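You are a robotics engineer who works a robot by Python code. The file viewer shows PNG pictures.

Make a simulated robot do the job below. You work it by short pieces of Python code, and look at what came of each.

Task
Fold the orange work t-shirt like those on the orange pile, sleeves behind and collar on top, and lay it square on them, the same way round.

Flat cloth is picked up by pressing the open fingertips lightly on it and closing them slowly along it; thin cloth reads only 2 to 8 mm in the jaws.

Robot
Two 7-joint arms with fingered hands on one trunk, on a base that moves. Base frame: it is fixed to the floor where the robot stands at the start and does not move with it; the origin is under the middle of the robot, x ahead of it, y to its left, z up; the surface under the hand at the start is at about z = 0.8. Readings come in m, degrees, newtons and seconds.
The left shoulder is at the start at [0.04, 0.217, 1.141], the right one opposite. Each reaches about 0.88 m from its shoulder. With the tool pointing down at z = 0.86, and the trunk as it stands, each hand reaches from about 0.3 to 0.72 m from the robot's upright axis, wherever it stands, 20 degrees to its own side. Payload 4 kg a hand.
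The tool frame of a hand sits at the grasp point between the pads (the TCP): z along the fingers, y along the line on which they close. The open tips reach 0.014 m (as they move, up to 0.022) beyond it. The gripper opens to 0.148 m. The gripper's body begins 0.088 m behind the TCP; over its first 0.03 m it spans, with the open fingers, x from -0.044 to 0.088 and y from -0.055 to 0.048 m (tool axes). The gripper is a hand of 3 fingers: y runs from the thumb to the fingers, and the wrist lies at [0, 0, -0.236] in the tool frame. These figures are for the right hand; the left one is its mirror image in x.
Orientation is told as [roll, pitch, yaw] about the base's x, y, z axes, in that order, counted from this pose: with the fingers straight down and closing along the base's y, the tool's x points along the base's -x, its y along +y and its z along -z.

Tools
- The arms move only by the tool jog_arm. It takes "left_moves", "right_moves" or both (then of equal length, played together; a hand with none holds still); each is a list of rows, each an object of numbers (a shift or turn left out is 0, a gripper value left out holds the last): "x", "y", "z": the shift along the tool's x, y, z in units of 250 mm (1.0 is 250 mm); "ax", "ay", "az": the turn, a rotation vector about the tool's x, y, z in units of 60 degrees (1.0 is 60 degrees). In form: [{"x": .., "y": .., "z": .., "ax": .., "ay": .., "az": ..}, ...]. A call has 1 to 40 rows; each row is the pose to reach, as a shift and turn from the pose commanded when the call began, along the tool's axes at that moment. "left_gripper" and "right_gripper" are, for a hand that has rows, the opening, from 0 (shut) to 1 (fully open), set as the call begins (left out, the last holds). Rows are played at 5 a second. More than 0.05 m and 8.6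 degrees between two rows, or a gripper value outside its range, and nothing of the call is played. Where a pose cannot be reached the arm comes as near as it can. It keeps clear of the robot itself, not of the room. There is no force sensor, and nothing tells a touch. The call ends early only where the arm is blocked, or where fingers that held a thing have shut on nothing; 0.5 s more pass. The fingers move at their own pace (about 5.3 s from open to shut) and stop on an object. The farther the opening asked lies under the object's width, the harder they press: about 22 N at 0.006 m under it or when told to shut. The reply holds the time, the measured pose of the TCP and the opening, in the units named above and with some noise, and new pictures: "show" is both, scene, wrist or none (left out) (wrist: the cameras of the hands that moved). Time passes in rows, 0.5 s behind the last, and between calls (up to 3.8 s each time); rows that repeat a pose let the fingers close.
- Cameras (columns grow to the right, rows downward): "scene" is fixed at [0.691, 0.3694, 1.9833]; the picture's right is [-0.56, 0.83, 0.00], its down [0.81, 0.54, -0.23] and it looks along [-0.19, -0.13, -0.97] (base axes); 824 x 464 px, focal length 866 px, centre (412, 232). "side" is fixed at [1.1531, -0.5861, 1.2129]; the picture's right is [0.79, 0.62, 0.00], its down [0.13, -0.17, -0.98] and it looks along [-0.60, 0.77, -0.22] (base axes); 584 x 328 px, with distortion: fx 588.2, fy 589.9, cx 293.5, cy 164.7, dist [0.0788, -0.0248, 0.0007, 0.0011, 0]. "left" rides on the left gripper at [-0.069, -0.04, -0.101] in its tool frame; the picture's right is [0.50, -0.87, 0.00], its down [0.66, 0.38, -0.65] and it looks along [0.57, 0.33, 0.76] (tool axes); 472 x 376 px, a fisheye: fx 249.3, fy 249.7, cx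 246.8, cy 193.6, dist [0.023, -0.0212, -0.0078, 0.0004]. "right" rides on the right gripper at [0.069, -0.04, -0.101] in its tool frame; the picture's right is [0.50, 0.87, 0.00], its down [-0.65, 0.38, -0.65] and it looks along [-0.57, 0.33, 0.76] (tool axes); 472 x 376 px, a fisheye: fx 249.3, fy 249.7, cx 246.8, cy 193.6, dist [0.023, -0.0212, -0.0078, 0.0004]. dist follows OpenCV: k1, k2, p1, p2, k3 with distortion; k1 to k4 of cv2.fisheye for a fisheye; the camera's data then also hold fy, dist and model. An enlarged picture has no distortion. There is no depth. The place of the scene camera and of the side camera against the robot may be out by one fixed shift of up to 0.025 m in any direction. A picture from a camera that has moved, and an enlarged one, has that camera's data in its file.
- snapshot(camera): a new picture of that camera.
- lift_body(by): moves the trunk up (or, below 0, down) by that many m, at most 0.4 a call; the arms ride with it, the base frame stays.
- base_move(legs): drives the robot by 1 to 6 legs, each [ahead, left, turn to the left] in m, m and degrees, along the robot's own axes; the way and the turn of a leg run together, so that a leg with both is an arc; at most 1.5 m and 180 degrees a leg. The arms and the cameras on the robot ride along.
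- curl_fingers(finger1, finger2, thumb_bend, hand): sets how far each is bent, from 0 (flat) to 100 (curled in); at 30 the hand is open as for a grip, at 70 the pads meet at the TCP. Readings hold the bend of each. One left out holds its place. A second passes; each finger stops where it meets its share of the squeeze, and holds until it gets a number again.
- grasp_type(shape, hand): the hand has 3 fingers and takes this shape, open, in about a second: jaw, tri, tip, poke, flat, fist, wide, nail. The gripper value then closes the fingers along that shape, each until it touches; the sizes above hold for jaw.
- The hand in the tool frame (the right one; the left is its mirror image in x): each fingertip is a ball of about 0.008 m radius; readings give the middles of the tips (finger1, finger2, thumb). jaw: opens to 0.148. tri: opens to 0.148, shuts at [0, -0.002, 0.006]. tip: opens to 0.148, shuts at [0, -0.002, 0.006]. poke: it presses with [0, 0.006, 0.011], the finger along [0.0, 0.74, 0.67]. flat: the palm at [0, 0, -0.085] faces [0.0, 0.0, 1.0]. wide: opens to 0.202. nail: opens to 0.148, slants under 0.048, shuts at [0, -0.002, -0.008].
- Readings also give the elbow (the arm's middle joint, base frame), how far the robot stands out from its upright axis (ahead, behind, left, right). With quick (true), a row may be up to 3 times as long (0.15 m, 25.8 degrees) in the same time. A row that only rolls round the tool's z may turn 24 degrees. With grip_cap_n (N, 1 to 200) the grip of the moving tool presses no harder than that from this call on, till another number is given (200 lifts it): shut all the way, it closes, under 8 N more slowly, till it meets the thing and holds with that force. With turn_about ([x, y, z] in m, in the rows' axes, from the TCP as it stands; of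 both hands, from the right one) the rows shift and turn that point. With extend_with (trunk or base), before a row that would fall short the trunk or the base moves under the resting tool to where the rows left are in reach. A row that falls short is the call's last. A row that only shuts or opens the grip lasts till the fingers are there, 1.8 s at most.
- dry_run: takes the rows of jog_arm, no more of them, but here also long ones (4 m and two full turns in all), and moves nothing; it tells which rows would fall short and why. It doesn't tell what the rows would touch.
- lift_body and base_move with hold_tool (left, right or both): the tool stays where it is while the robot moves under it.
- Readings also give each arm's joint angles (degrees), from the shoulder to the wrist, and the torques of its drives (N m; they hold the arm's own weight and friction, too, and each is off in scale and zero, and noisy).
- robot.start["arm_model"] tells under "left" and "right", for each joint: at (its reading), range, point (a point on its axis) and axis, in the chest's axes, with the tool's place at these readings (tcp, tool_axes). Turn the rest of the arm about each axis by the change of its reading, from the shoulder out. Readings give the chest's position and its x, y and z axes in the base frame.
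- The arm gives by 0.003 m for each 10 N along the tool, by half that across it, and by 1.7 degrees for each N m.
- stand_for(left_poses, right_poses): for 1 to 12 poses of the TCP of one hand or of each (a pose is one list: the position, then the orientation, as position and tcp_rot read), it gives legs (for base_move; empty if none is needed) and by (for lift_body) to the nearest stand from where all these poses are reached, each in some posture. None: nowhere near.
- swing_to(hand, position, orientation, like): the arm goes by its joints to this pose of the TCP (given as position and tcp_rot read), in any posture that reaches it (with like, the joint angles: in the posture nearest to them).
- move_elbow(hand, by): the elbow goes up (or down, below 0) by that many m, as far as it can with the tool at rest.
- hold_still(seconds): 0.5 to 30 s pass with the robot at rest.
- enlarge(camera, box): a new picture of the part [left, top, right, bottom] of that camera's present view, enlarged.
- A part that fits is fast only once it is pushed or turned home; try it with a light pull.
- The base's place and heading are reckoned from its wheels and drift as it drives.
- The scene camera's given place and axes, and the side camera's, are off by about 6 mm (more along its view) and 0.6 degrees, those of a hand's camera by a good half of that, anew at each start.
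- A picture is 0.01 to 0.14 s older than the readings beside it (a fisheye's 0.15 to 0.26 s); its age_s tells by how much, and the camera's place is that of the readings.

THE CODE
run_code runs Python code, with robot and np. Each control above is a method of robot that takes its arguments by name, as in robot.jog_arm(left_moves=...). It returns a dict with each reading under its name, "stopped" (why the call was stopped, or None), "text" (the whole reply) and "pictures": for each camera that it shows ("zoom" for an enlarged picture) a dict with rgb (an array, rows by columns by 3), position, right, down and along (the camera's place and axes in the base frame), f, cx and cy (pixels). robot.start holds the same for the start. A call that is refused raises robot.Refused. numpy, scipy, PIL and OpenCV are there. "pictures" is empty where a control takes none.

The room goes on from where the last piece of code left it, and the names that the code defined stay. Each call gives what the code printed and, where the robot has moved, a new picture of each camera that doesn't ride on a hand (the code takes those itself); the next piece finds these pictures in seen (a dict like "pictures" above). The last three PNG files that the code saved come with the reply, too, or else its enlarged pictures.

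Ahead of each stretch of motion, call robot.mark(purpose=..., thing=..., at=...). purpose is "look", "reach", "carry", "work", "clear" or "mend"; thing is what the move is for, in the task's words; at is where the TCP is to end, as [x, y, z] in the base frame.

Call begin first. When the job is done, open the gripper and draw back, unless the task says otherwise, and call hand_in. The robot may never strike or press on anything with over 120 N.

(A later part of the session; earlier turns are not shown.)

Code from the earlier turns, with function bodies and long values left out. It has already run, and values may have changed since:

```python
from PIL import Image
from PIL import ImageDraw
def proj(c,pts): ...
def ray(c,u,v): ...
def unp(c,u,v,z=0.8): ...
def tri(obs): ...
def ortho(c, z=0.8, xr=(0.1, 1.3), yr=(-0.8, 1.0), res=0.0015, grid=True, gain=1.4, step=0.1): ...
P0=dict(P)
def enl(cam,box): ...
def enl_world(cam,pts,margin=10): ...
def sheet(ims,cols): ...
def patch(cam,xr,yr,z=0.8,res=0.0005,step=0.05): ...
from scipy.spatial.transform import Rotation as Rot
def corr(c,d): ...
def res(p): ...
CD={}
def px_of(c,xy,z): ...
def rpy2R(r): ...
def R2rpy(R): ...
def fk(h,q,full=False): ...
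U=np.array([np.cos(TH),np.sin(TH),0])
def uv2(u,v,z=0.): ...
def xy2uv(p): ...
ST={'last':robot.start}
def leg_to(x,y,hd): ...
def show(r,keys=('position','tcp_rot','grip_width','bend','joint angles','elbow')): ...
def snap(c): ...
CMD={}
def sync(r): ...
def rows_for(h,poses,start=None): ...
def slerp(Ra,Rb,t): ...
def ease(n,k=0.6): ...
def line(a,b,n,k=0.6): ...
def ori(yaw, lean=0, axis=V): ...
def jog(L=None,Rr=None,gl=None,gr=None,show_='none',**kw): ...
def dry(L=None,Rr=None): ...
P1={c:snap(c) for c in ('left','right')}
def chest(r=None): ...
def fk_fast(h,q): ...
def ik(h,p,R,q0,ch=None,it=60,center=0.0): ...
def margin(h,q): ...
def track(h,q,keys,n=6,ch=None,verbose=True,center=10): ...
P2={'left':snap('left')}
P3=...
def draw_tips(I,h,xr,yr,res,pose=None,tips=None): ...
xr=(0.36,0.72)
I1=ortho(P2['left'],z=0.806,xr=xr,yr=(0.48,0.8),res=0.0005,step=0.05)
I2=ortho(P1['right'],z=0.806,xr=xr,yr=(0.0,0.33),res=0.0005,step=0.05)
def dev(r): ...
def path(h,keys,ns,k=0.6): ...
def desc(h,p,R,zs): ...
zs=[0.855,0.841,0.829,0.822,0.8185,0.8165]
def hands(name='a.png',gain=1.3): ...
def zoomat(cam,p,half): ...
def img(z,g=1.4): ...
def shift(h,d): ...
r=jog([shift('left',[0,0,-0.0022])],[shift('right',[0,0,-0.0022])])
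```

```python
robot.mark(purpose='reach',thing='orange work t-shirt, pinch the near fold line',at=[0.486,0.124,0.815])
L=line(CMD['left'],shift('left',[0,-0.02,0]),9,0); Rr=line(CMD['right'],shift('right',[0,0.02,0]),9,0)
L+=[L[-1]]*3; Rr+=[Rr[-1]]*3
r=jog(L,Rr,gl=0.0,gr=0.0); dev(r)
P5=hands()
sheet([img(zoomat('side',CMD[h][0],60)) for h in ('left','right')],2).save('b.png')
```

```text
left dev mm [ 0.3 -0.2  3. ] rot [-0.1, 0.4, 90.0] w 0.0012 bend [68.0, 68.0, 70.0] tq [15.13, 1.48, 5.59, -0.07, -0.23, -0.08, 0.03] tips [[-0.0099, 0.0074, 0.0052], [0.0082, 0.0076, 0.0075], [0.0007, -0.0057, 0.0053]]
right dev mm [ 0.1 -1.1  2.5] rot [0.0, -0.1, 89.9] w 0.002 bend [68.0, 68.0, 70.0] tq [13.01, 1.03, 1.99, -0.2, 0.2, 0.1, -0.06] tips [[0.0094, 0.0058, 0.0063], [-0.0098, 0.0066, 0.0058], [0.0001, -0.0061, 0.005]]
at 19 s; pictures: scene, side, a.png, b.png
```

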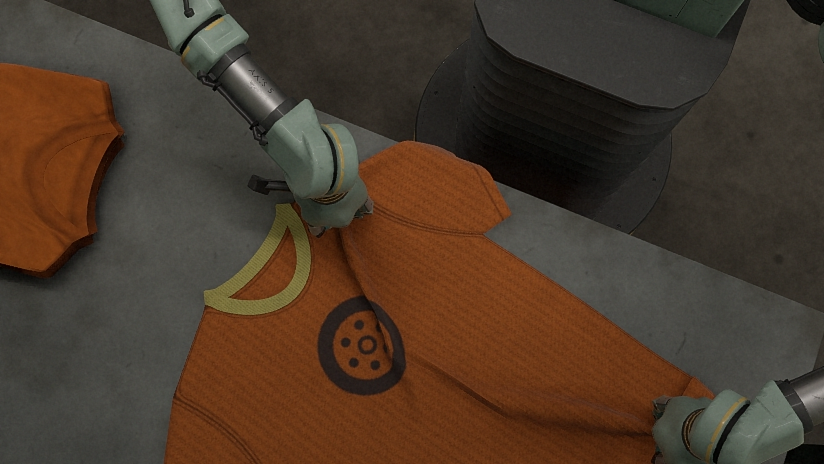

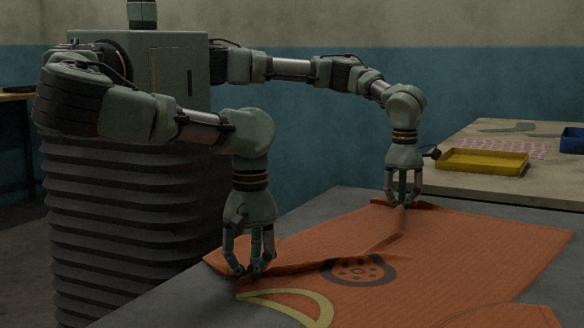

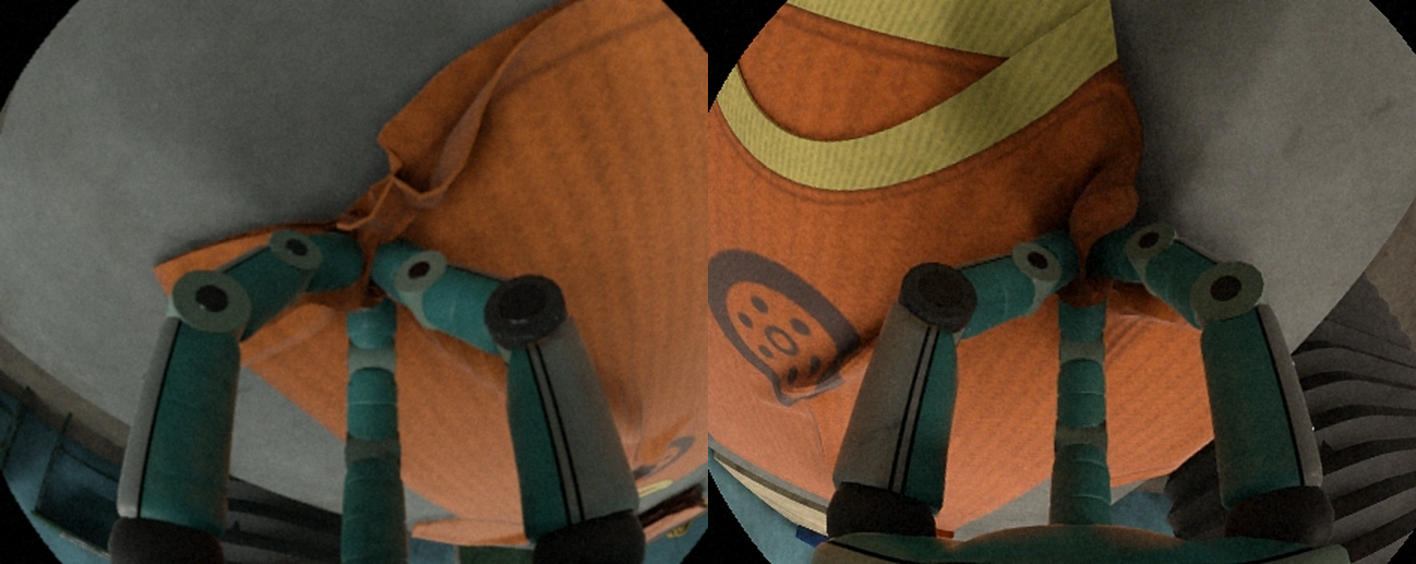

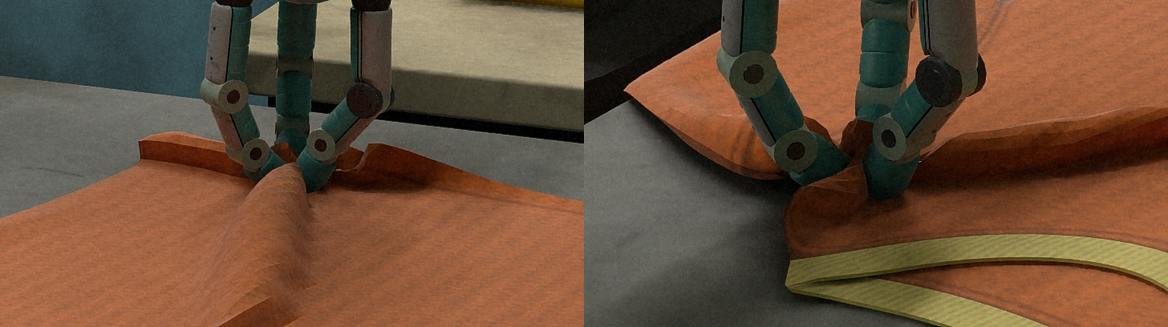

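```python
span=np.linalg.norm(CMD['left'][0]-CMD['right'][0]); print(span)
def pair_path(keys,n,k=0.6,smooth=True):
    # keys: list of (centre xyz, line angle deg, span, R_left, R_right); first is the present pose
    from scipy.interpolate import CubicSpline,interp1d
    C=np.array([np.r_[q[0],q[1],q[2]] for q in keys])
    s=np.r_[0,np.cumsum(np.maximum(np.linalg.norm(np.diff(C[:,:3],axis=0),axis=1),np.abs(np.radians(np.diff(C[:,3])))*0.2))];s/=s[-1]
    f=CubicSpline(s,C,bc_type='natural') if (smooth and len(keys)>2) else interp1d(s,C,axis=0)
    L=[];Rr=[]
    for t in np.clip(ease(n,k),0,1):
        q=f(t);i=min(np.searchsorted(s,t,side='right')-1,len(s)-2);w=(t-s[i])/(s[i+1]-s[i])
        d=np.array([np.cos(np.radians(q[3])),np.sin(np.radians(q[3])),0])*q[4]/2
        L.append((q[:3]+d,slerp(keys[i][3],keys[i+1][3],w)));Rr.append((q[:3]-d,slerp(keys[i][4],keys[i+1][4],w)))
    return L,Rr
def pair_now():
    a,b=CMD['left'][0],CMD['right'][0];d=a-b
    return ((a+b)/2,np.degrees(np.arctan2(d[1],d[0])),np.linalg.norm(d[:2]),CMD['left'][1],CMD['right'][1])
k0=pair_now(); print(xy2uv(k0[0]))
uc,vc=xy2uv(k0[0])
keys=[k0,(uv2(uc+0.05,vc-0.005,0.93),94,span+0.003,ori(94,3),ori(94,3)),(uv2(0.335,0.272,1.065),101,span+0.004,ori(101,8),ori(101,8))]
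L,Rr=pair_path(keys,18)
d=dry(L,Rr);print(d['text'][:200])
assert 'would fall short' not in d['text']
robot.mark(purpose='work',thing='orange work t-shirt, fold the near side and sleeve behind',at=[float(x) for x in uv2(0.06,0.0,0.83)])
r=jog(L,Rr); dev(r)
P6=hands()
```

```text
0.533
[0.18958172 0.29059224]
every row is in reach
left fingertips at the last pose, as now bent (base frame): [[0.573, 0.672, 1.059], [0.577, 0.655, 1.057], [0.588, 0.665, 1.06]]
right fingertips at the last pose, as now bent (b
left dev mm [0.5 0.5 0.3] rot [-7.8, -0.2, 101.0] w 0.0012 bend [68.0, 68.0, 70.0] tq [21.03, -1.45, 6.34, -1.22, -0.28, -0.13, 0.13] tips [[-0.0099, 0.0074, 0.0052], [0.0082, 0.0067, 0.0072], [0.0007, -0.0057, 0.0053]]
right dev mm [ 0.3 -1.5 -0.2] rot [-8.1, 0.0, 101.0] w 0.002 bend [68.0, 68.0, 70.0] tq [22.08, -2.94, 2.93, -2.69, -0.08, -0.15, -0.08] tips [[0.0094, 0.0058, 0.0063], [-0.0098, 0.0066, 0.0058], [0.0001, -0.0061, 0.005]]
at 25 s; pictures: scene, side, a.png
```

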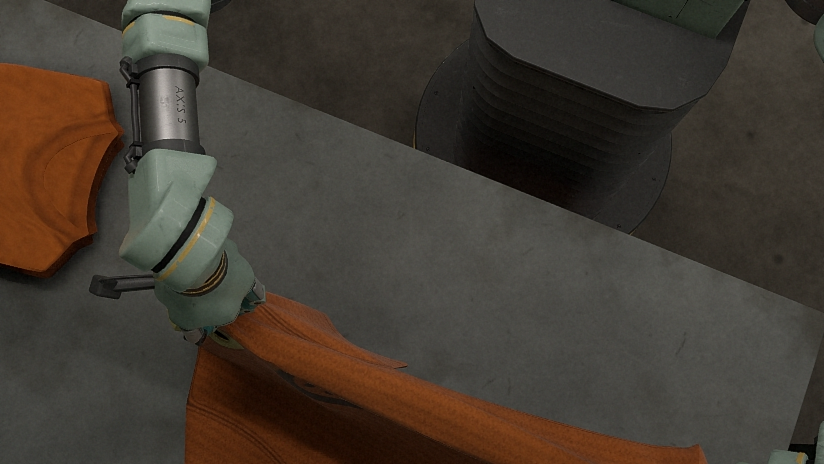

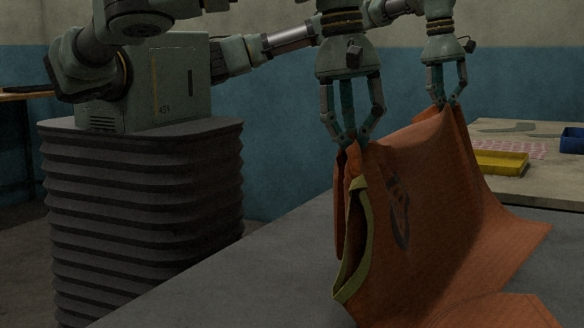

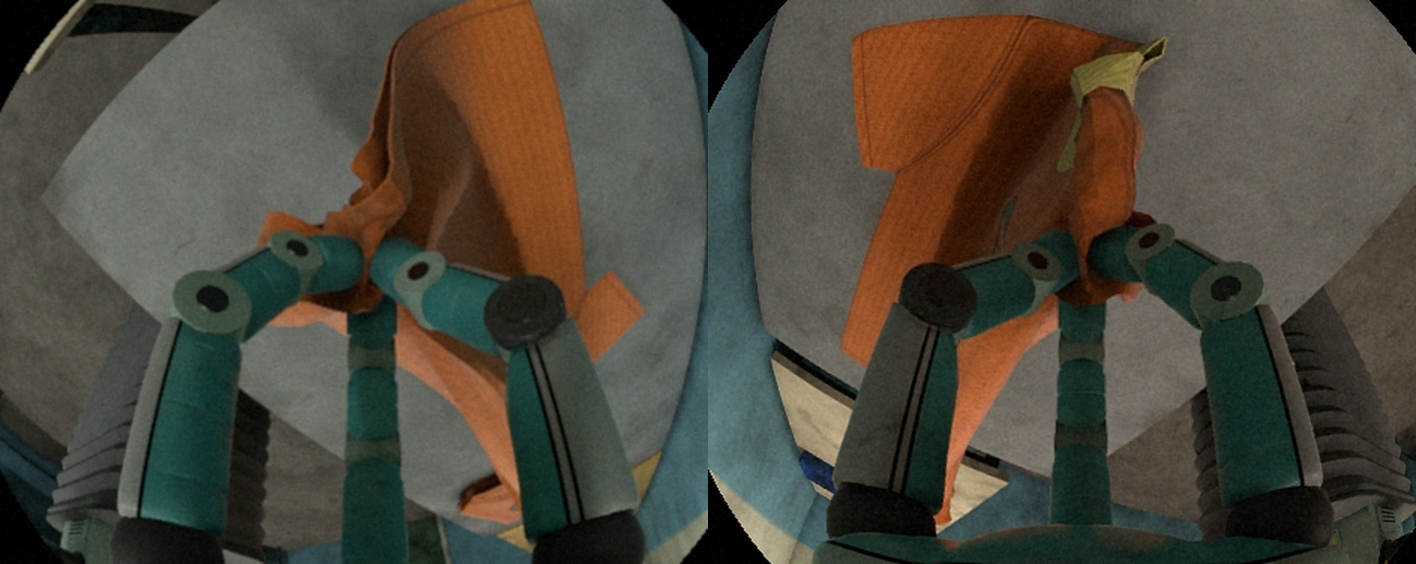

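```python
Za=enl('side',[270,90,584,328]); img(Za,1.5).resize((1168,int(1168*Za['rgb'].shape[0]/Za['rgb'].shape[1]))).save('a.png')
Zb=enl('side',[290,110,450,320]); img(Zb,1.6).resize((1168,int(1168*Zb['rgb'].shape[0]/Zb['rgb'].shape[1]))).save('b.png')
Zc=enl('scene',[150,250,780,464]); img(Zc,1.6).resize((1236,696)).save('c.png')
```

```text
at 25 s; pictures: a.png, b.png, c.png
```

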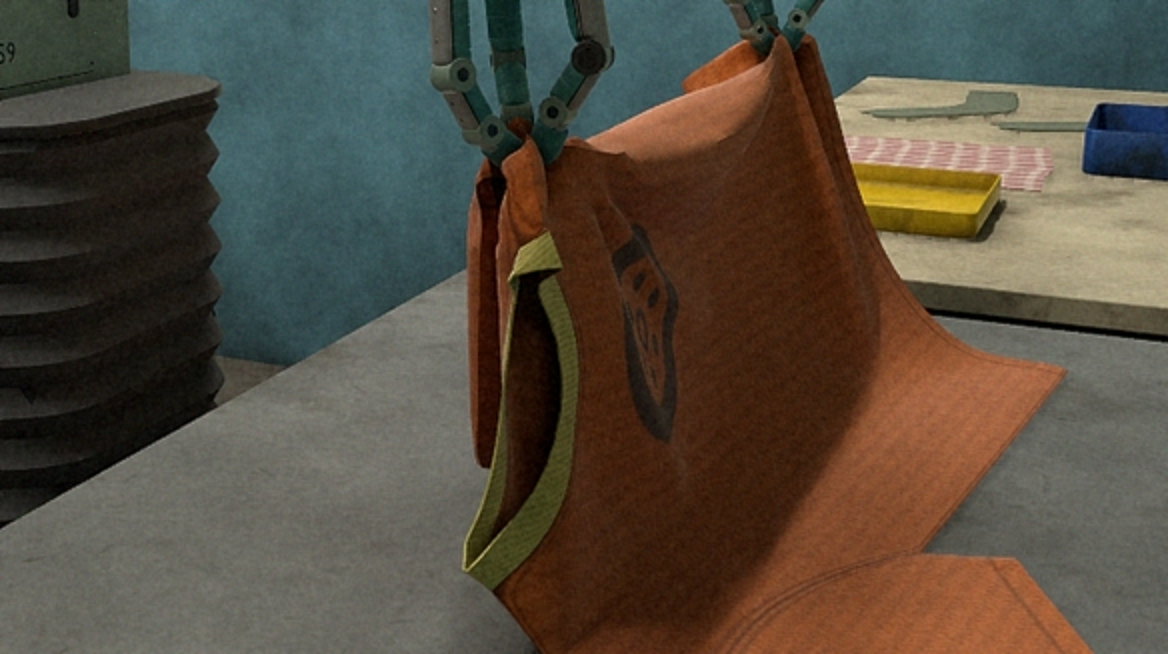

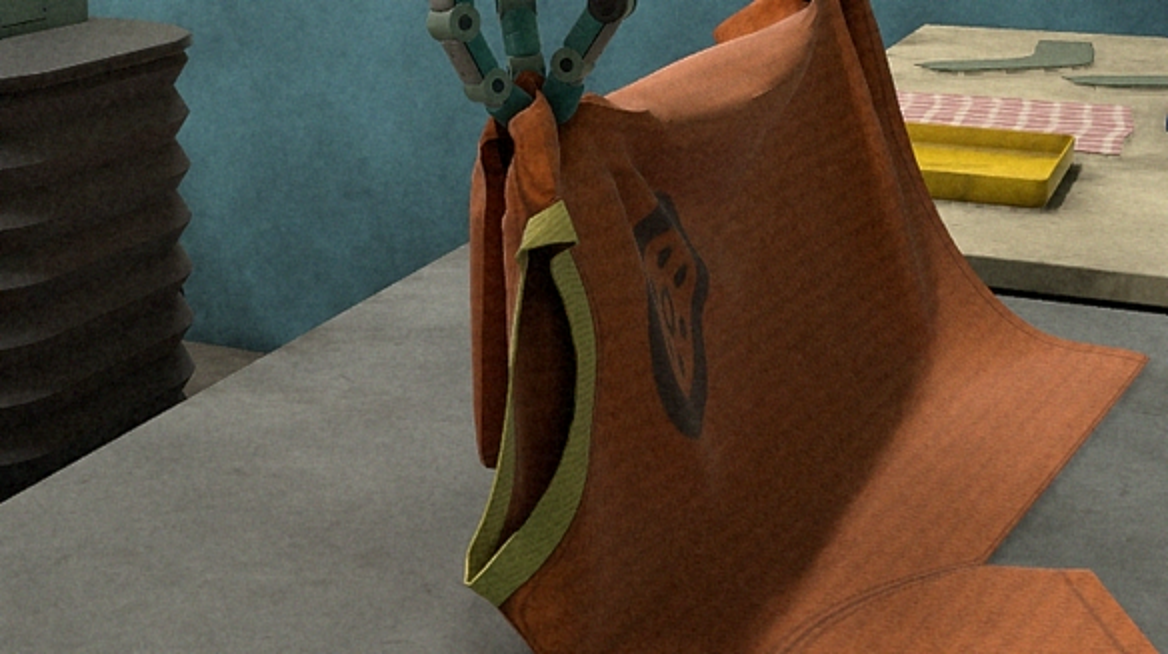

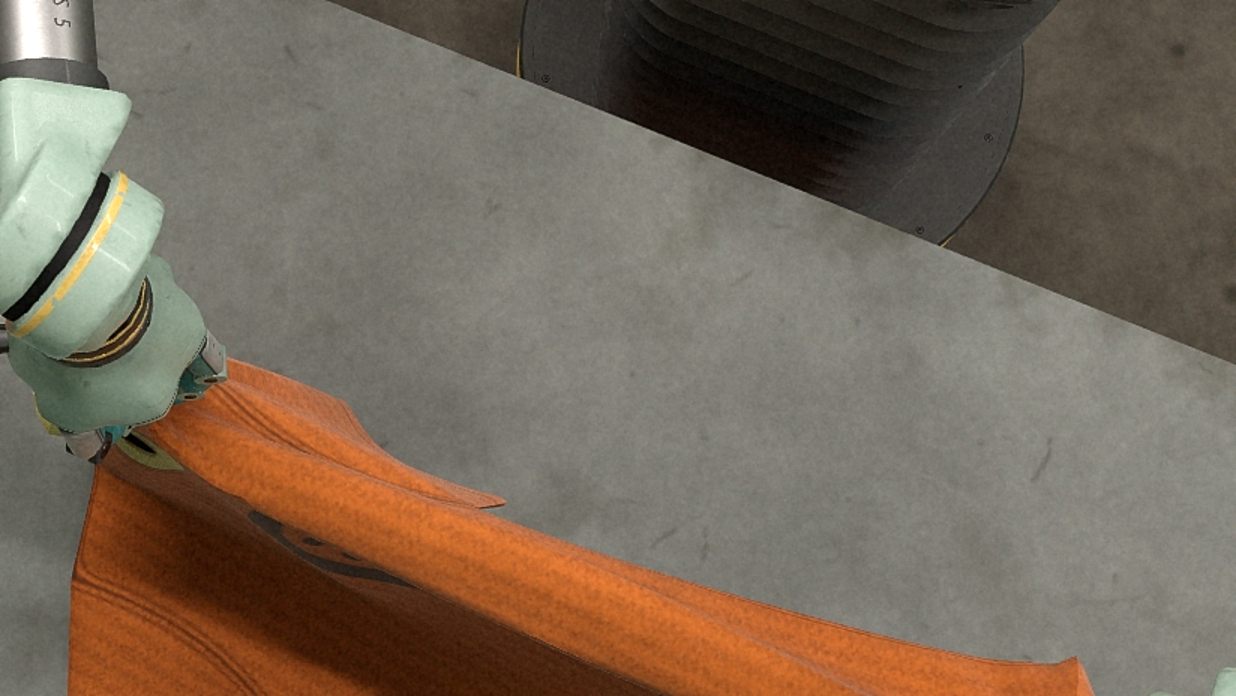

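```python
k0=pair_now(); sp=k0[2]+0.002
keys=[k0,(uv2(0.315,0.272,1.015),101,sp,ori(101,8),ori(101,8)),(uv2(0.26,0.272,0.955),101,sp,ori(101,9),ori(101,9)),(uv2(0.185,0.272,0.895),101,sp,ori(101,10),ori(101,10))]
L,Rr=pair_path(keys,14,k=0.4)
d=dry(L+[(uv2(0.055,0.272+sp/2,0.83),ori(101,12))],Rr+[(uv2(0.055,0.272-sp/2,0.83),ori(101,12))]);print(d['text'][:300])
r=jog(L,Rr); dev(r)
P7=hands()
Za=enl('side',[200,150,520,328]); img(Za,1.5).resize((1168,int(1168*Za['rgb'].shape[0]/Za['rgb'].shape[1]))).save('b.png')
```

```text
every row is in reach
left fingertips at the last pose, as now bent (base frame): [[0.298, 0.62, 0.824], [0.303, 0.602, 0.822], [0.313, 0.613, 0.825]]
right fingertips at the last pose, as now bent (base frame): [[0.405, 0.071, 0.823], [0.4, 0.089, 0.822], [0.416, 0.082, 0.825]]
left dev mm [0.1 0.2 0. ] rot [-9.7, -0.2, 101.0] w 0.0012 bend [68.0, 68.0, 70.0] tq [15.34, 0.37, 7.53, -0.14, -0.12, 0.03, 0.02] tips [[-0.0099, 0.0074, 0.0052], [0.0082, 0.0067, 0.0072], [0.0007, -0.0057, 0.0053]]
right dev mm [ 0.  -1.6 -0.6] rot [-9.7, 0.1, 100.8] w 0.002 bend [68.0, 68.0, 70.0] tq [17.22, -1.09, 3.93, -0.61, -0.06, 0.07, 0.0] tips [[0.0094, 0.0058, 0.0063], [-0.0098, 0.0066, 0.0058], [0.0001, -0.0061, 0.005]]
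at 29 s; pictures: scene, side, a.png, b.png
```

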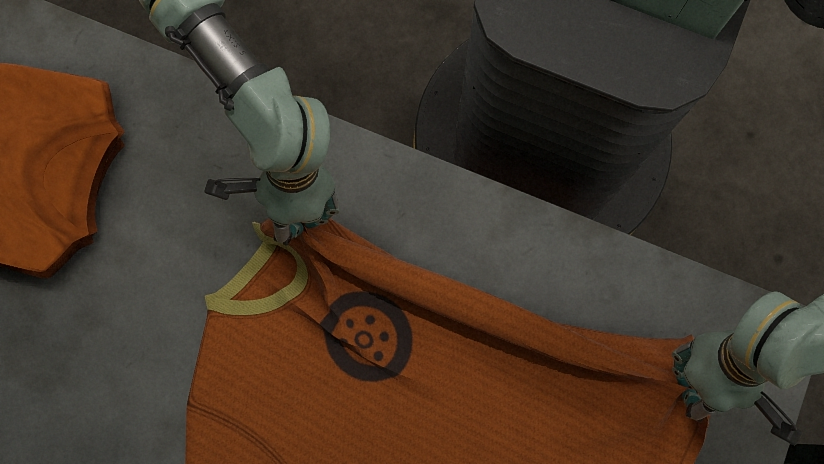

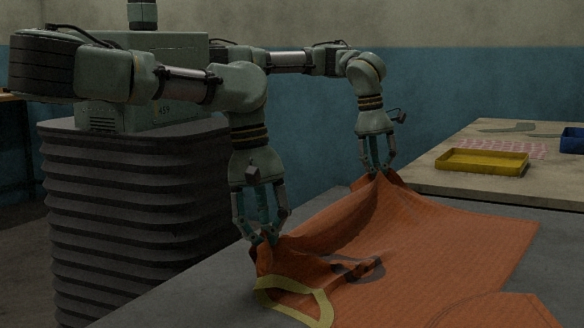

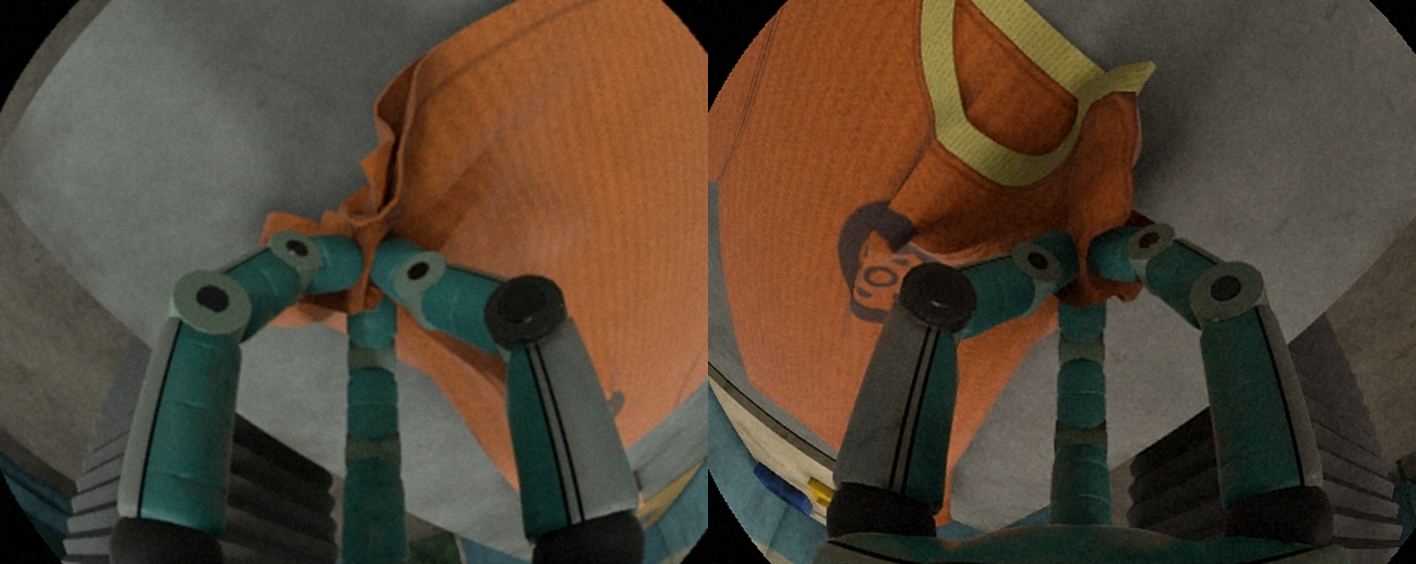

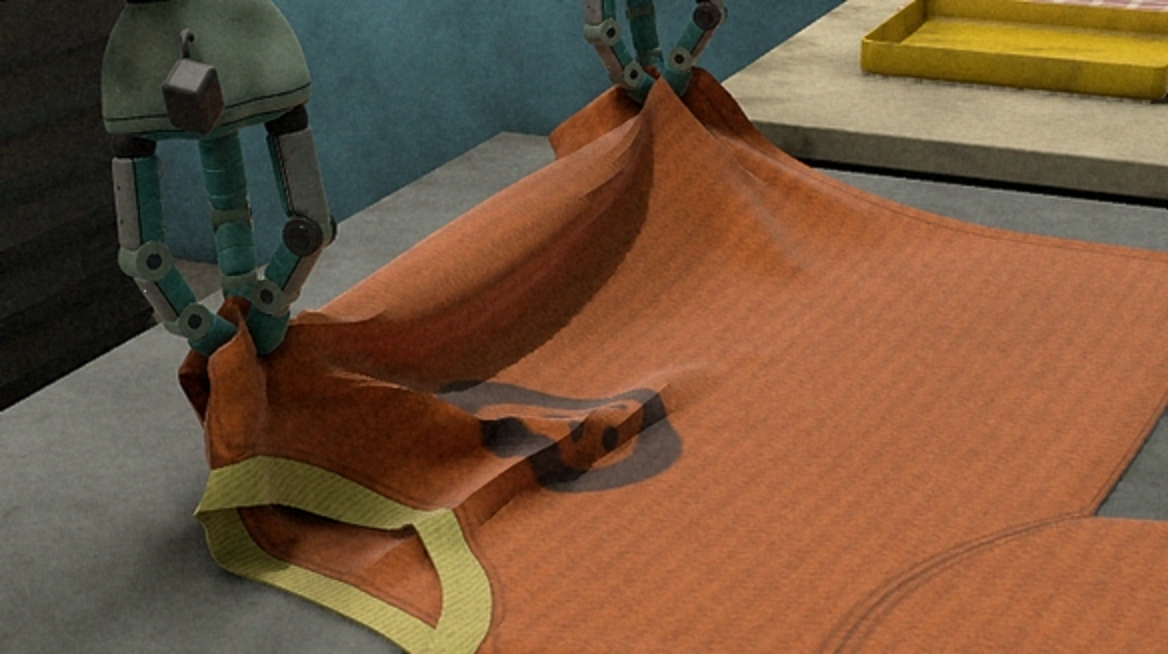

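```python
sc=lambda z: corr(z,CD['scene']); sd=lambda z: corr(z,CD['side'])
Zh=enl('scene',[600,290,780,440]); img(Zh,1.6).save('a.png')
Zi=enl('side',[320,150,430,220]); img(Zi,1.6).resize((1168,656)).save('b.png')
Zj=enl('left',[120,80,330,290]); img(Zj,1.4).resize((800,800)).save('c.png')
print(tri([(sc(P0['scene']),693,335),(sd(Za),553/2,160/2)]), CMD['left'][0])
```

```text
(array([0.35989404, 0.61586065, 0.83170586]), [np.float64(0.0023060827733696553), np.float64(0.002306082773369615)]) [0.433627   0.63592364 0.895     ]
at 29 s; pictures: a.png, b.png, c.png
```

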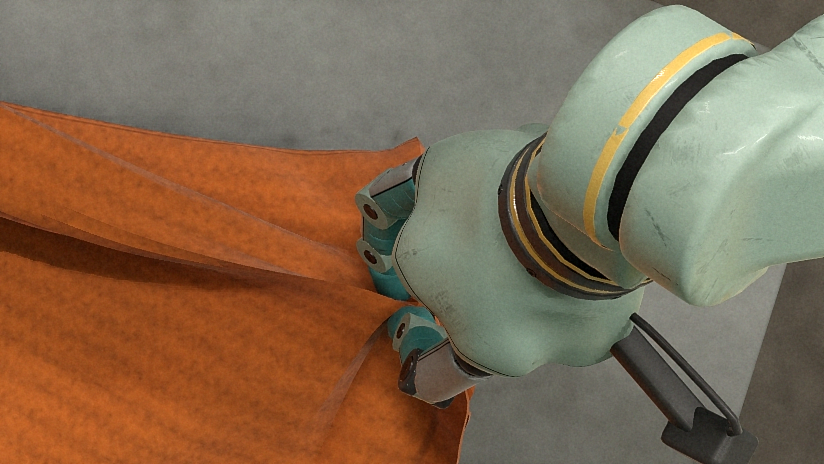

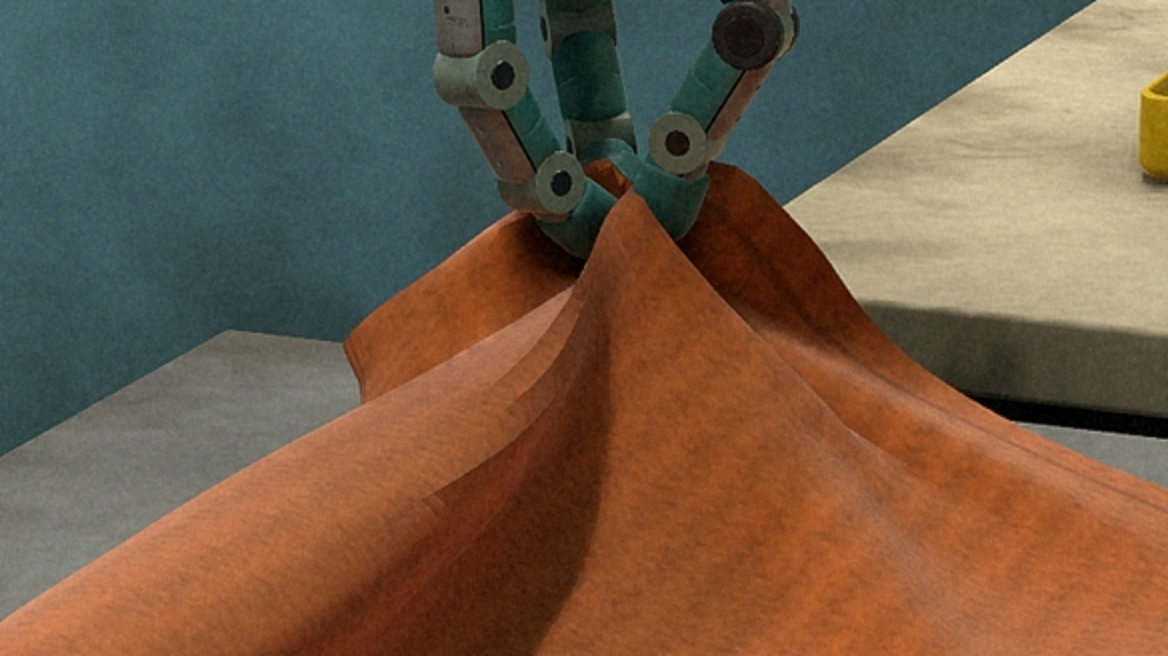

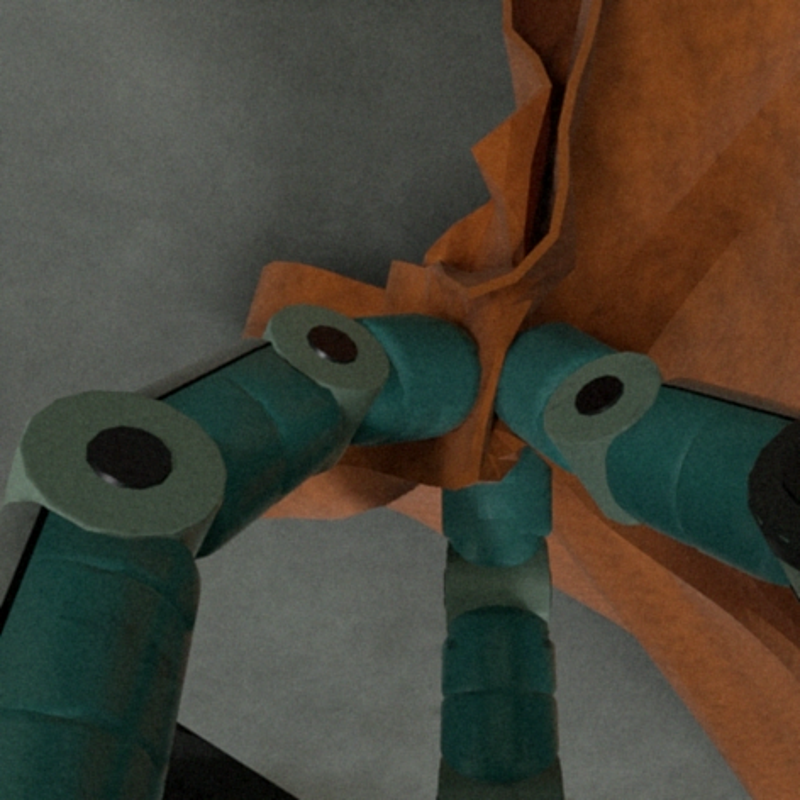

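```python
k0=pair_now(); sp=k0[2]
keys=[k0,(uv2(0.205,0.272,0.897),101,sp,ori(101,50),ori(101,25))]
L,Rr=pair_path(keys,7,k=0.4)
ext=[(0.15,0.875,42,22),(0.10,0.85,28,17),(0.05,0.83,11,11)]
d=dry(L+[(uv2(u,0.272+sp/2,z),ori(101,a)) for u,z,a,b in ext],Rr+[(uv2(u,0.272-sp/2,z),ori(101,b)) for u,z,a,b in ext]);print(d['text'][:400])
assert 'would fall short' not in d['text']
r=jog(L,Rr); dev(r)
P8=hands()
Za=enl('side',[200,150,520,328]); img(Za,1.5).resize((1168,int(1168*Za['rgb'].shape[0]/Za['rgb'].shape[1]))).save('b.png')
Zh=enl('scene',[560,270,780,440]); img(Zh,1.6).save('c.png')
```

```text
left hand would fall short: row 6, 7, 8, 9 (row 6: joint 5 at its end (1 is at the shoulder); short by 0.003 m and 6.0 degrees; another posture of the arm reaches the last pose; with extend_with the robot looks for a place from which the rows are in reach)
left fingertips at the last pose, as now bent (base frame): [[0.293, 0.619, 0.824], [0.298, 0.602, 0.822], [0.308, 0.612, 0.825]]
right fingert
Traceback (most recent call last):
  File "code23", line 7, in <module>
    assert 'would fall short' not in d['text']
           ^^^^^^^^^^^^^^^^^^^^^^^^^^^^^^^^^^^
AssertionError
at 29 s; pictures: scene, side
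```

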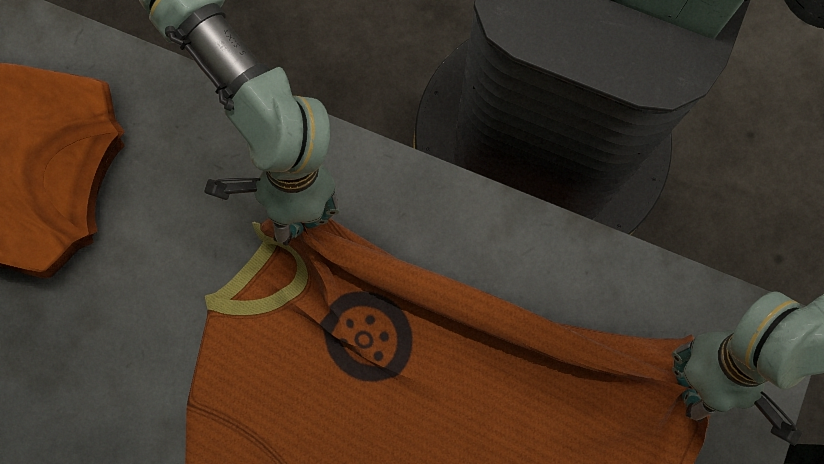

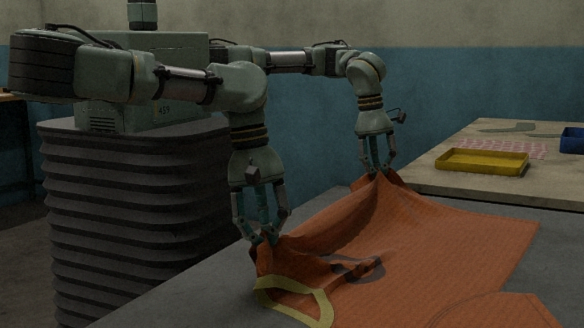

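```python
print(ST['last']['left_joint angles'],ST['last']['left_elbow'])
def ori2(yaw,lean,side): return Rot.from_rotvec(np.radians(side)*U).as_matrix()@ori(yaw,lean)
for lean,side,yaw in ((38,0,101),(45,10,101),(45,-10,101),(50,20,101),(50,-20,101),(45,0,85)):
    keys=[k0,(uv2(0.205,0.272,0.897),101,sp,ori2(yaw,lean,side),ori(101,25))]
    L,Rr=pair_path(keys,7,k=0.4)
    ext=[(0.15,0.875,lean*0.85,22),(0.10,0.85,lean*0.55,17),(0.05,0.83,11,11)]
    d=dry(L+[(uv2(u,0.272+sp/2,z),ori2(yaw,a,side*a/lean)) for u,z,a,b in ext])
    q,e,el=ik('left',*L[-1],ST['last']['left_joint angles'],center=10)
    print(lean,side,yaw,L[-1][1][:,2].round(2),q.round(0),el.round(2),d['text'][:130].split('\n')[0])
```

```text
[91.4, 55.4, -94.5, 113.6, -129.0, 98.0, 28.8] [0.181, 0.809, 1.145]
38 0 101 [ 0.6   0.12 -0.79] [  84.   63.  -96.  131. -161.   85.   52.] [0.14 0.83 1.12] every row is in reach
45 10 101 [ 0.67  0.26 -0.7 ] [ 118.   44. -147.  136. -164.   79.   88.] [0.21 0.77 1.25] left hand would fall short: row 6, 7, 8, 9 (row 6: joint 5 at its end (1 is at the shoulder); short by 0.002 m and 4.0 degrees; an
45 -10 101 [ 0.72  0.01 -0.7 ] [  72.   69.  -87.  132. -164.   71.   61.] [0.09 0.84 1.1 ] every row is in reach
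50 20 101 [ 0.71  0.36 -0.6 ] [ 117.   32. -147.  139. -164.   93.   91.] [0.26 0.72 1.27] left hand would fall short: row 6, 7, 8, 9 (row 6: joint 3, 5 at its end (1 is at the shoulder); short by 0.003 m and 9.0 degrees;
50 -20 101 [ 0.79 -0.07 -0.6 ] [  52.   72.  -68.  132. -164.   60.   68.] [0.06 0.84 1.06] every row is in reach
45 0 85 [ 0.69  0.13 -0.71] [  94.   63. -113.  135. -164.   79.   51.] [0.14 0.83 1.14] left hand would fall short: row 7, 8 (row 7: joint 5 at its end (1 is at the shoulder); short by 0.002 m and 5.0 degrees; another
at 29 s; pictures: scene, side
```

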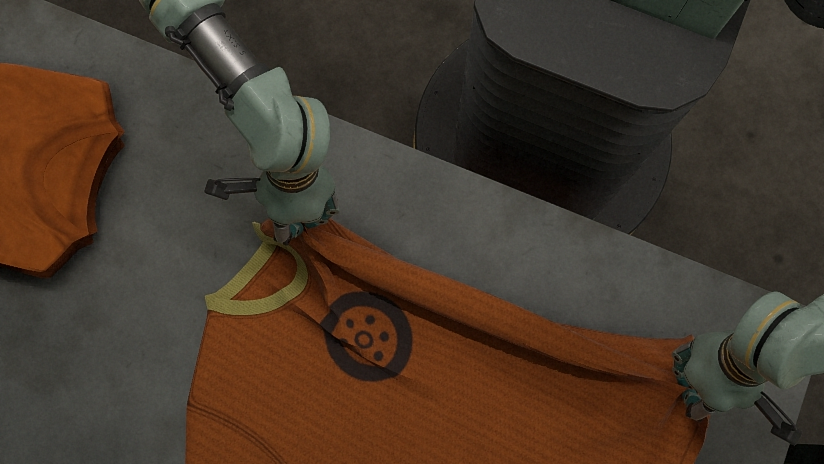

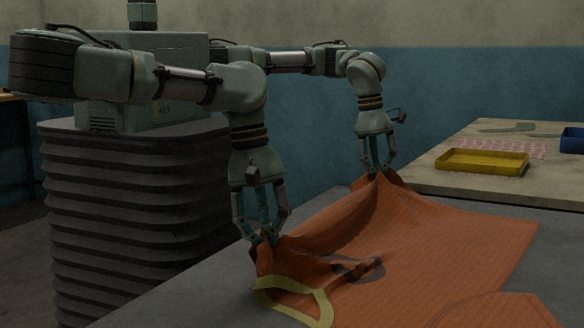

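```python
keys=[k0,(uv2(0.205,0.272,0.895),101,sp+0.002,ori2(101,46,-12),ori(101,22))]
L,Rr=pair_path(keys,7,k=0.4)
d=dry(L,Rr);print(d['text'][:100])
assert 'would fall short' not in d['text']
r=jog(L,Rr); dev(r); print(r['left_joint angles'])
P8=hands()
Za=enl('side',[200,150,520,328]); img(Za,1.5).resize((1168,int(1168*Za['rgb'].shape[0]/Za['rgb'].shape[1]))).save('b.png')
Zh=enl('scene',[560,270,780,440]); img(Zh,1.6).save('c.png')
```

```text
every row is in reach
left fingertips at the last pose, as now bent (base frame): [[0.45, 0.648, 0.8
left dev mm [-0.2  0.7 -0.1] rot [-45.0, 11.7, 101.2] w 0.0012 bend [68.0, 68.0, 70.0] tq [11.95, 5.95, 6.7, 1.13, -0.56, -0.29, 0.08] tips [[-0.0099, 0.0074, 0.0052], [0.0082, 0.0067, 0.0072], [0.0007, -0.0057, 0.0053]]
right dev mm [-1.2 -1.9 -0.1] rot [-22.0, 0.0, 100.9] w 0.002 bend [68.0, 68.0, 70.0] tq [16.0, -0.16, 3.64, -0.05, -0.53, -0.06, 0.02] tips [[0.0094, 0.0058, 0.0063], [-0.0098, 0.0066, 0.0058], [0.0001, -0.0061, 0.005]]
[60.7, 69.1, -73.2, 132.5, -164.0, 72.6, 57.1]
at 32 s; pictures: scene, side, a.png, b.png, c.png
```

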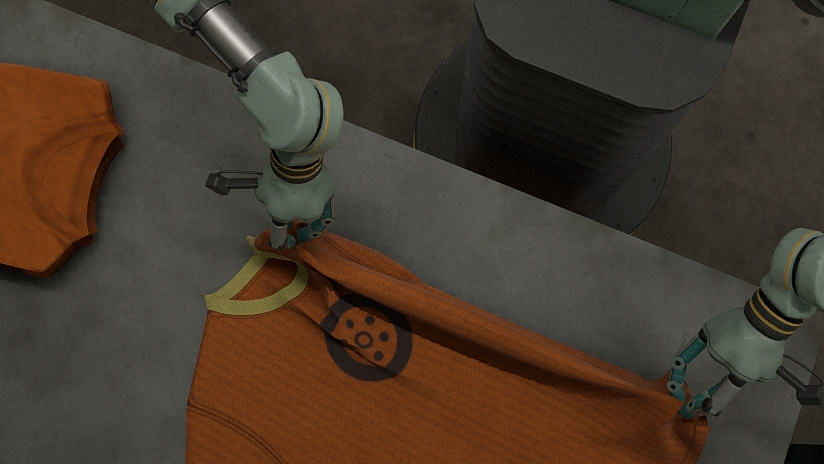

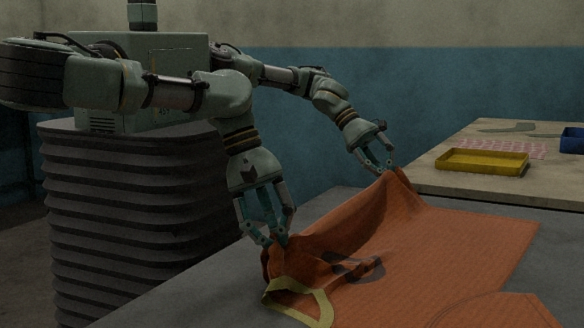

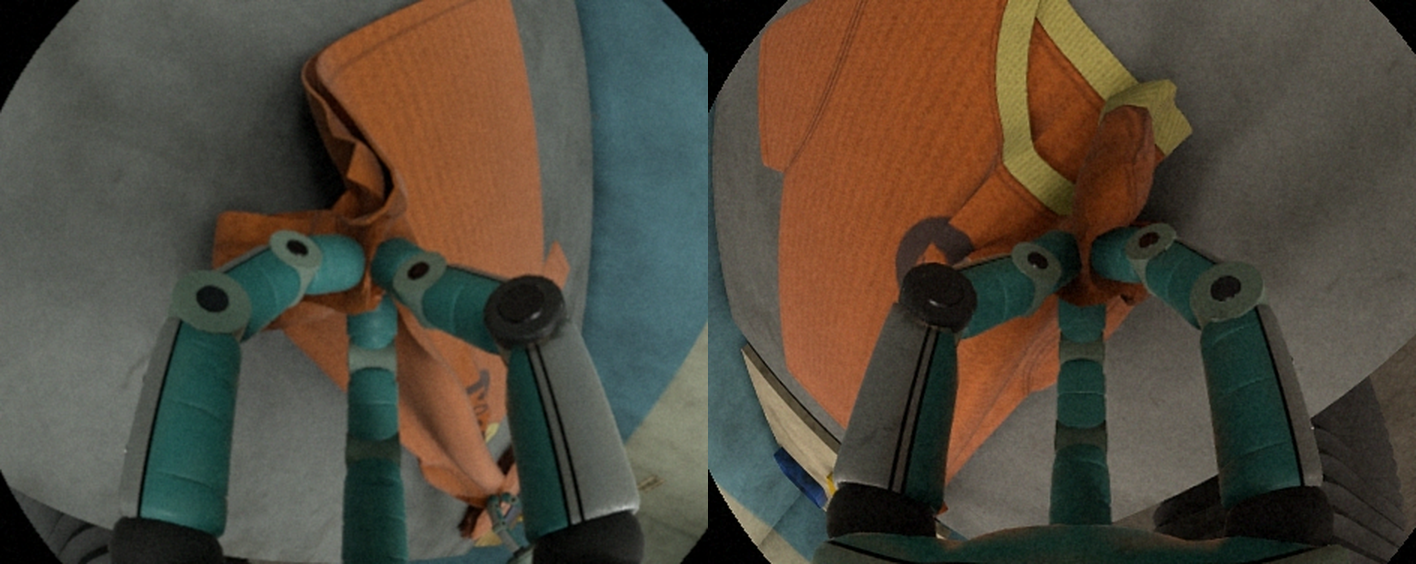

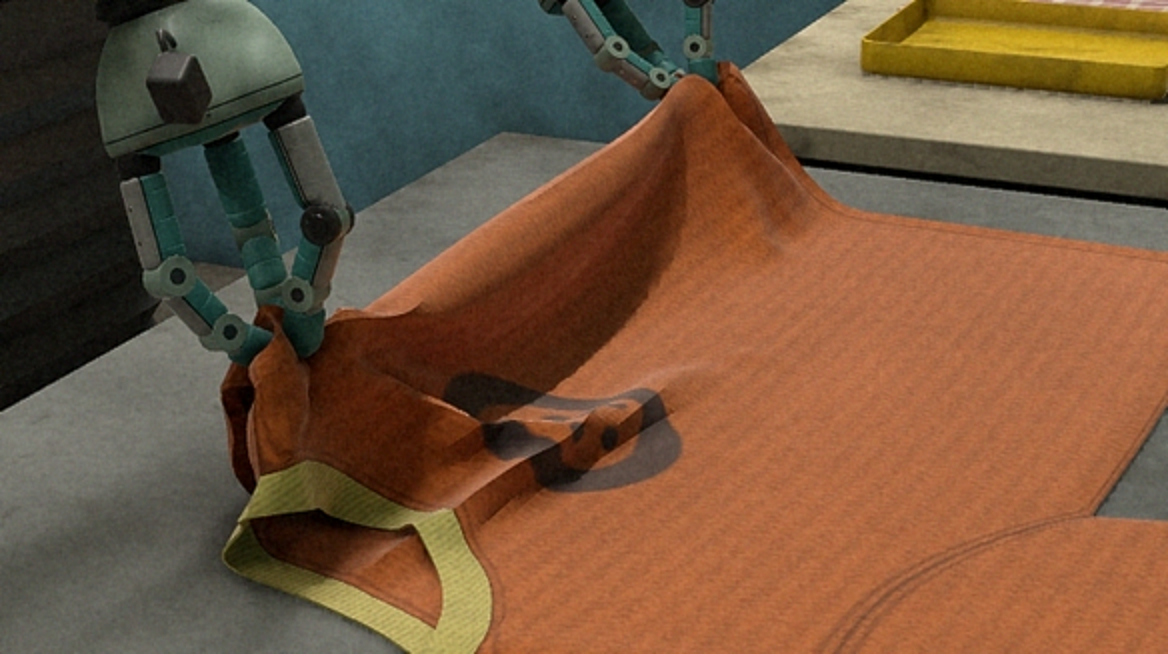

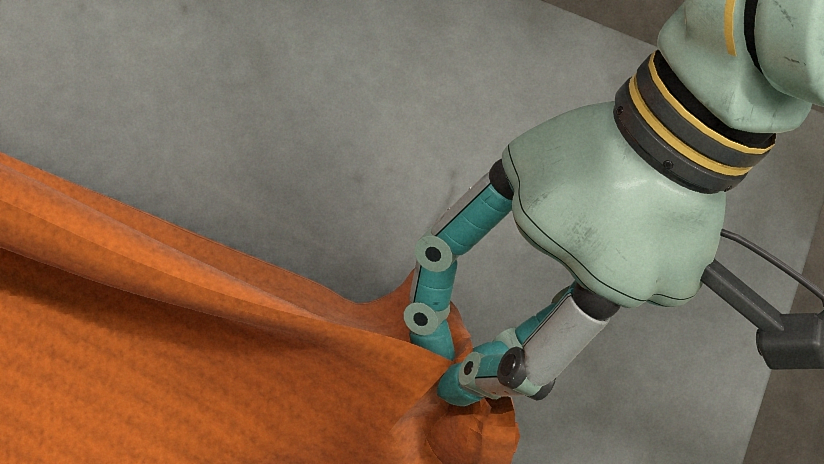

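```python
k0=pair_now(); sp=k0[2]
keys=[k0,(uv2(0.178,0.272,0.866),101,sp,ori2(101,44,-14),ori(101,22)),(uv2(0.125,0.272,0.843),101,sp+0.002,ori2(101,35,-14),ori(101,20)),(uv2(0.052,0.272,0.830),101,sp+0.004,ori2(101,16,-10),ori2(101,14,6))]
L,Rr=pair_path(keys,14,k=0.4)
d=dry(L,Rr);print(d['text'][:300])
assert 'would fall short' not in d['text']
r=jog(L,Rr); dev(r); print(r['left_joint angles'],r['right_joint angles'])
P9=hands()
Za=enl('side',[160,150,480,328]); img(Za,1.5).resize((1168,int(1168*Za['rgb'].shape[0]/Za['rgb'].shape[1]))).save('b.png')
Zh=enl('scene',[200,120,780,440]); img(Zh,1.6).resize((1236,696)).save('c.png')
```

```text
left hand would fall short: row 4 (row 4: joint 5 at its end (1 is at the shoulder); short by 0.01 m and 0.0 degrees; another posture of the arm reaches the last pose; with extend_with the robot looks for a place from which the rows are in reach)
left fingertips at the last pose, as now bent (base f
Traceback (most recent call last):
  File "code26", line 6, in <module>
    assert 'would fall short' not in d['text']
           ^^^^^^^^^^^^^^^^^^^^^^^^^^^^^^^^^^^
AssertionError
at 32 s; pictures: scene, side
```

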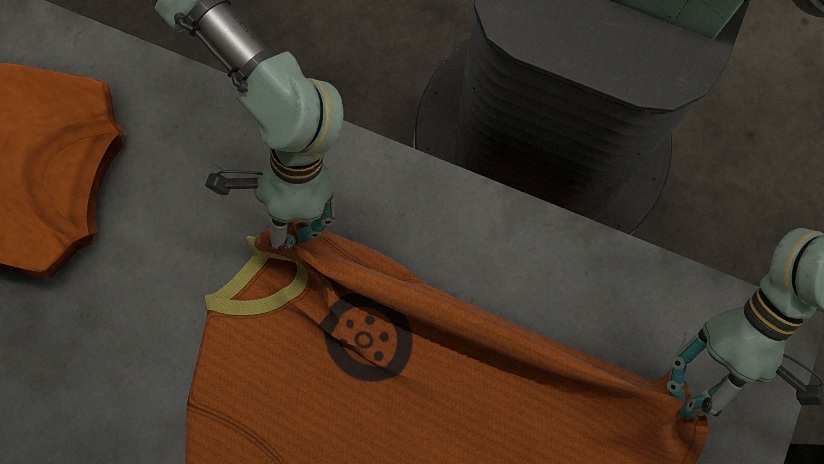

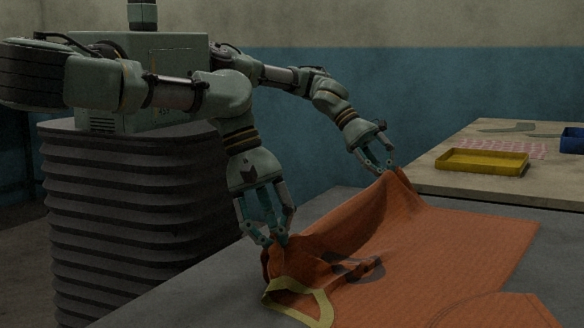

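```python
keys=[k0,(uv2(0.178,0.272,0.866),101,sp,ori2(101,41,-16),ori(101,22)),(uv2(0.125,0.272,0.843),101,sp+0.002,ori2(101,33,-16),ori(101,20)),(uv2(0.052,0.272,0.830),101,sp+0.004,ori2(101,16,-10),ori2(101,14,6))]
L,Rr=pair_path(keys,14,k=0.4)
d=dry(L,Rr);print(d['text'][:300])
assert 'would fall short' not in d['text']
r=jog(L,Rr); dev(r); print(r['left_joint angles'],r['right_joint angles'])
P9=hands()
Za=enl('side',[160,150,480,328]); img(Za,1.5).resize((1168,int(1168*Za['rgb'].shape[0]/Za['rgb'].shape[1]))).save('b.png')
Zh=enl('scene',[200,120,780,440]); img(Zh,1.6).resize((1236,696)).save('c.png')
```

```text
every row is in reach
left fingertips at the last pose, as now bent (base frame): [[0.294, 0.622, 0.824], [0.299, 0.604, 0.826], [0.308, 0.615, 0.828]]
right fingertips at the last pose, as now bent (base frame): [[0.403, 0.068, 0.821], [0.398, 0.087, 0.823], [0.414, 0.079, 0.825]]
left dev mm [-1.5  1.2  2.8] rot [-15.1, 9.7, 101.1] w 0.0012 bend [68.0, 68.0, 70.0] tq [8.6, 7.01, 5.55, 1.37, -0.27, -0.09, 0.11] tips [[-0.0099, 0.0074, 0.0052], [0.0082, 0.0067, 0.0072], [0.0007, -0.0057, 0.0053]]
right dev mm [-1.2 -1.2 -0.7] rot [-13.9, -6.2, 101.0] w 0.002 bend [68.0, 68.0, 70.0] tq [10.56, 2.38, 2.43, 1.45, 0.13, -0.05, -0.04] tips [[0.0094, 0.0058, 0.0063], [-0.0098, 0.0066, 0.0058], [0.0001, -0.0061, 0.005]]
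[59.1, 75.5, -76.0, 140.9, -141.6, 84.0, 43.9] [85.7, 67.8, -107.5, 143.2, -145.6, 83.2, 58.3]
at 35 s; pictures: scene, side, a.png, b.png, c.png
```

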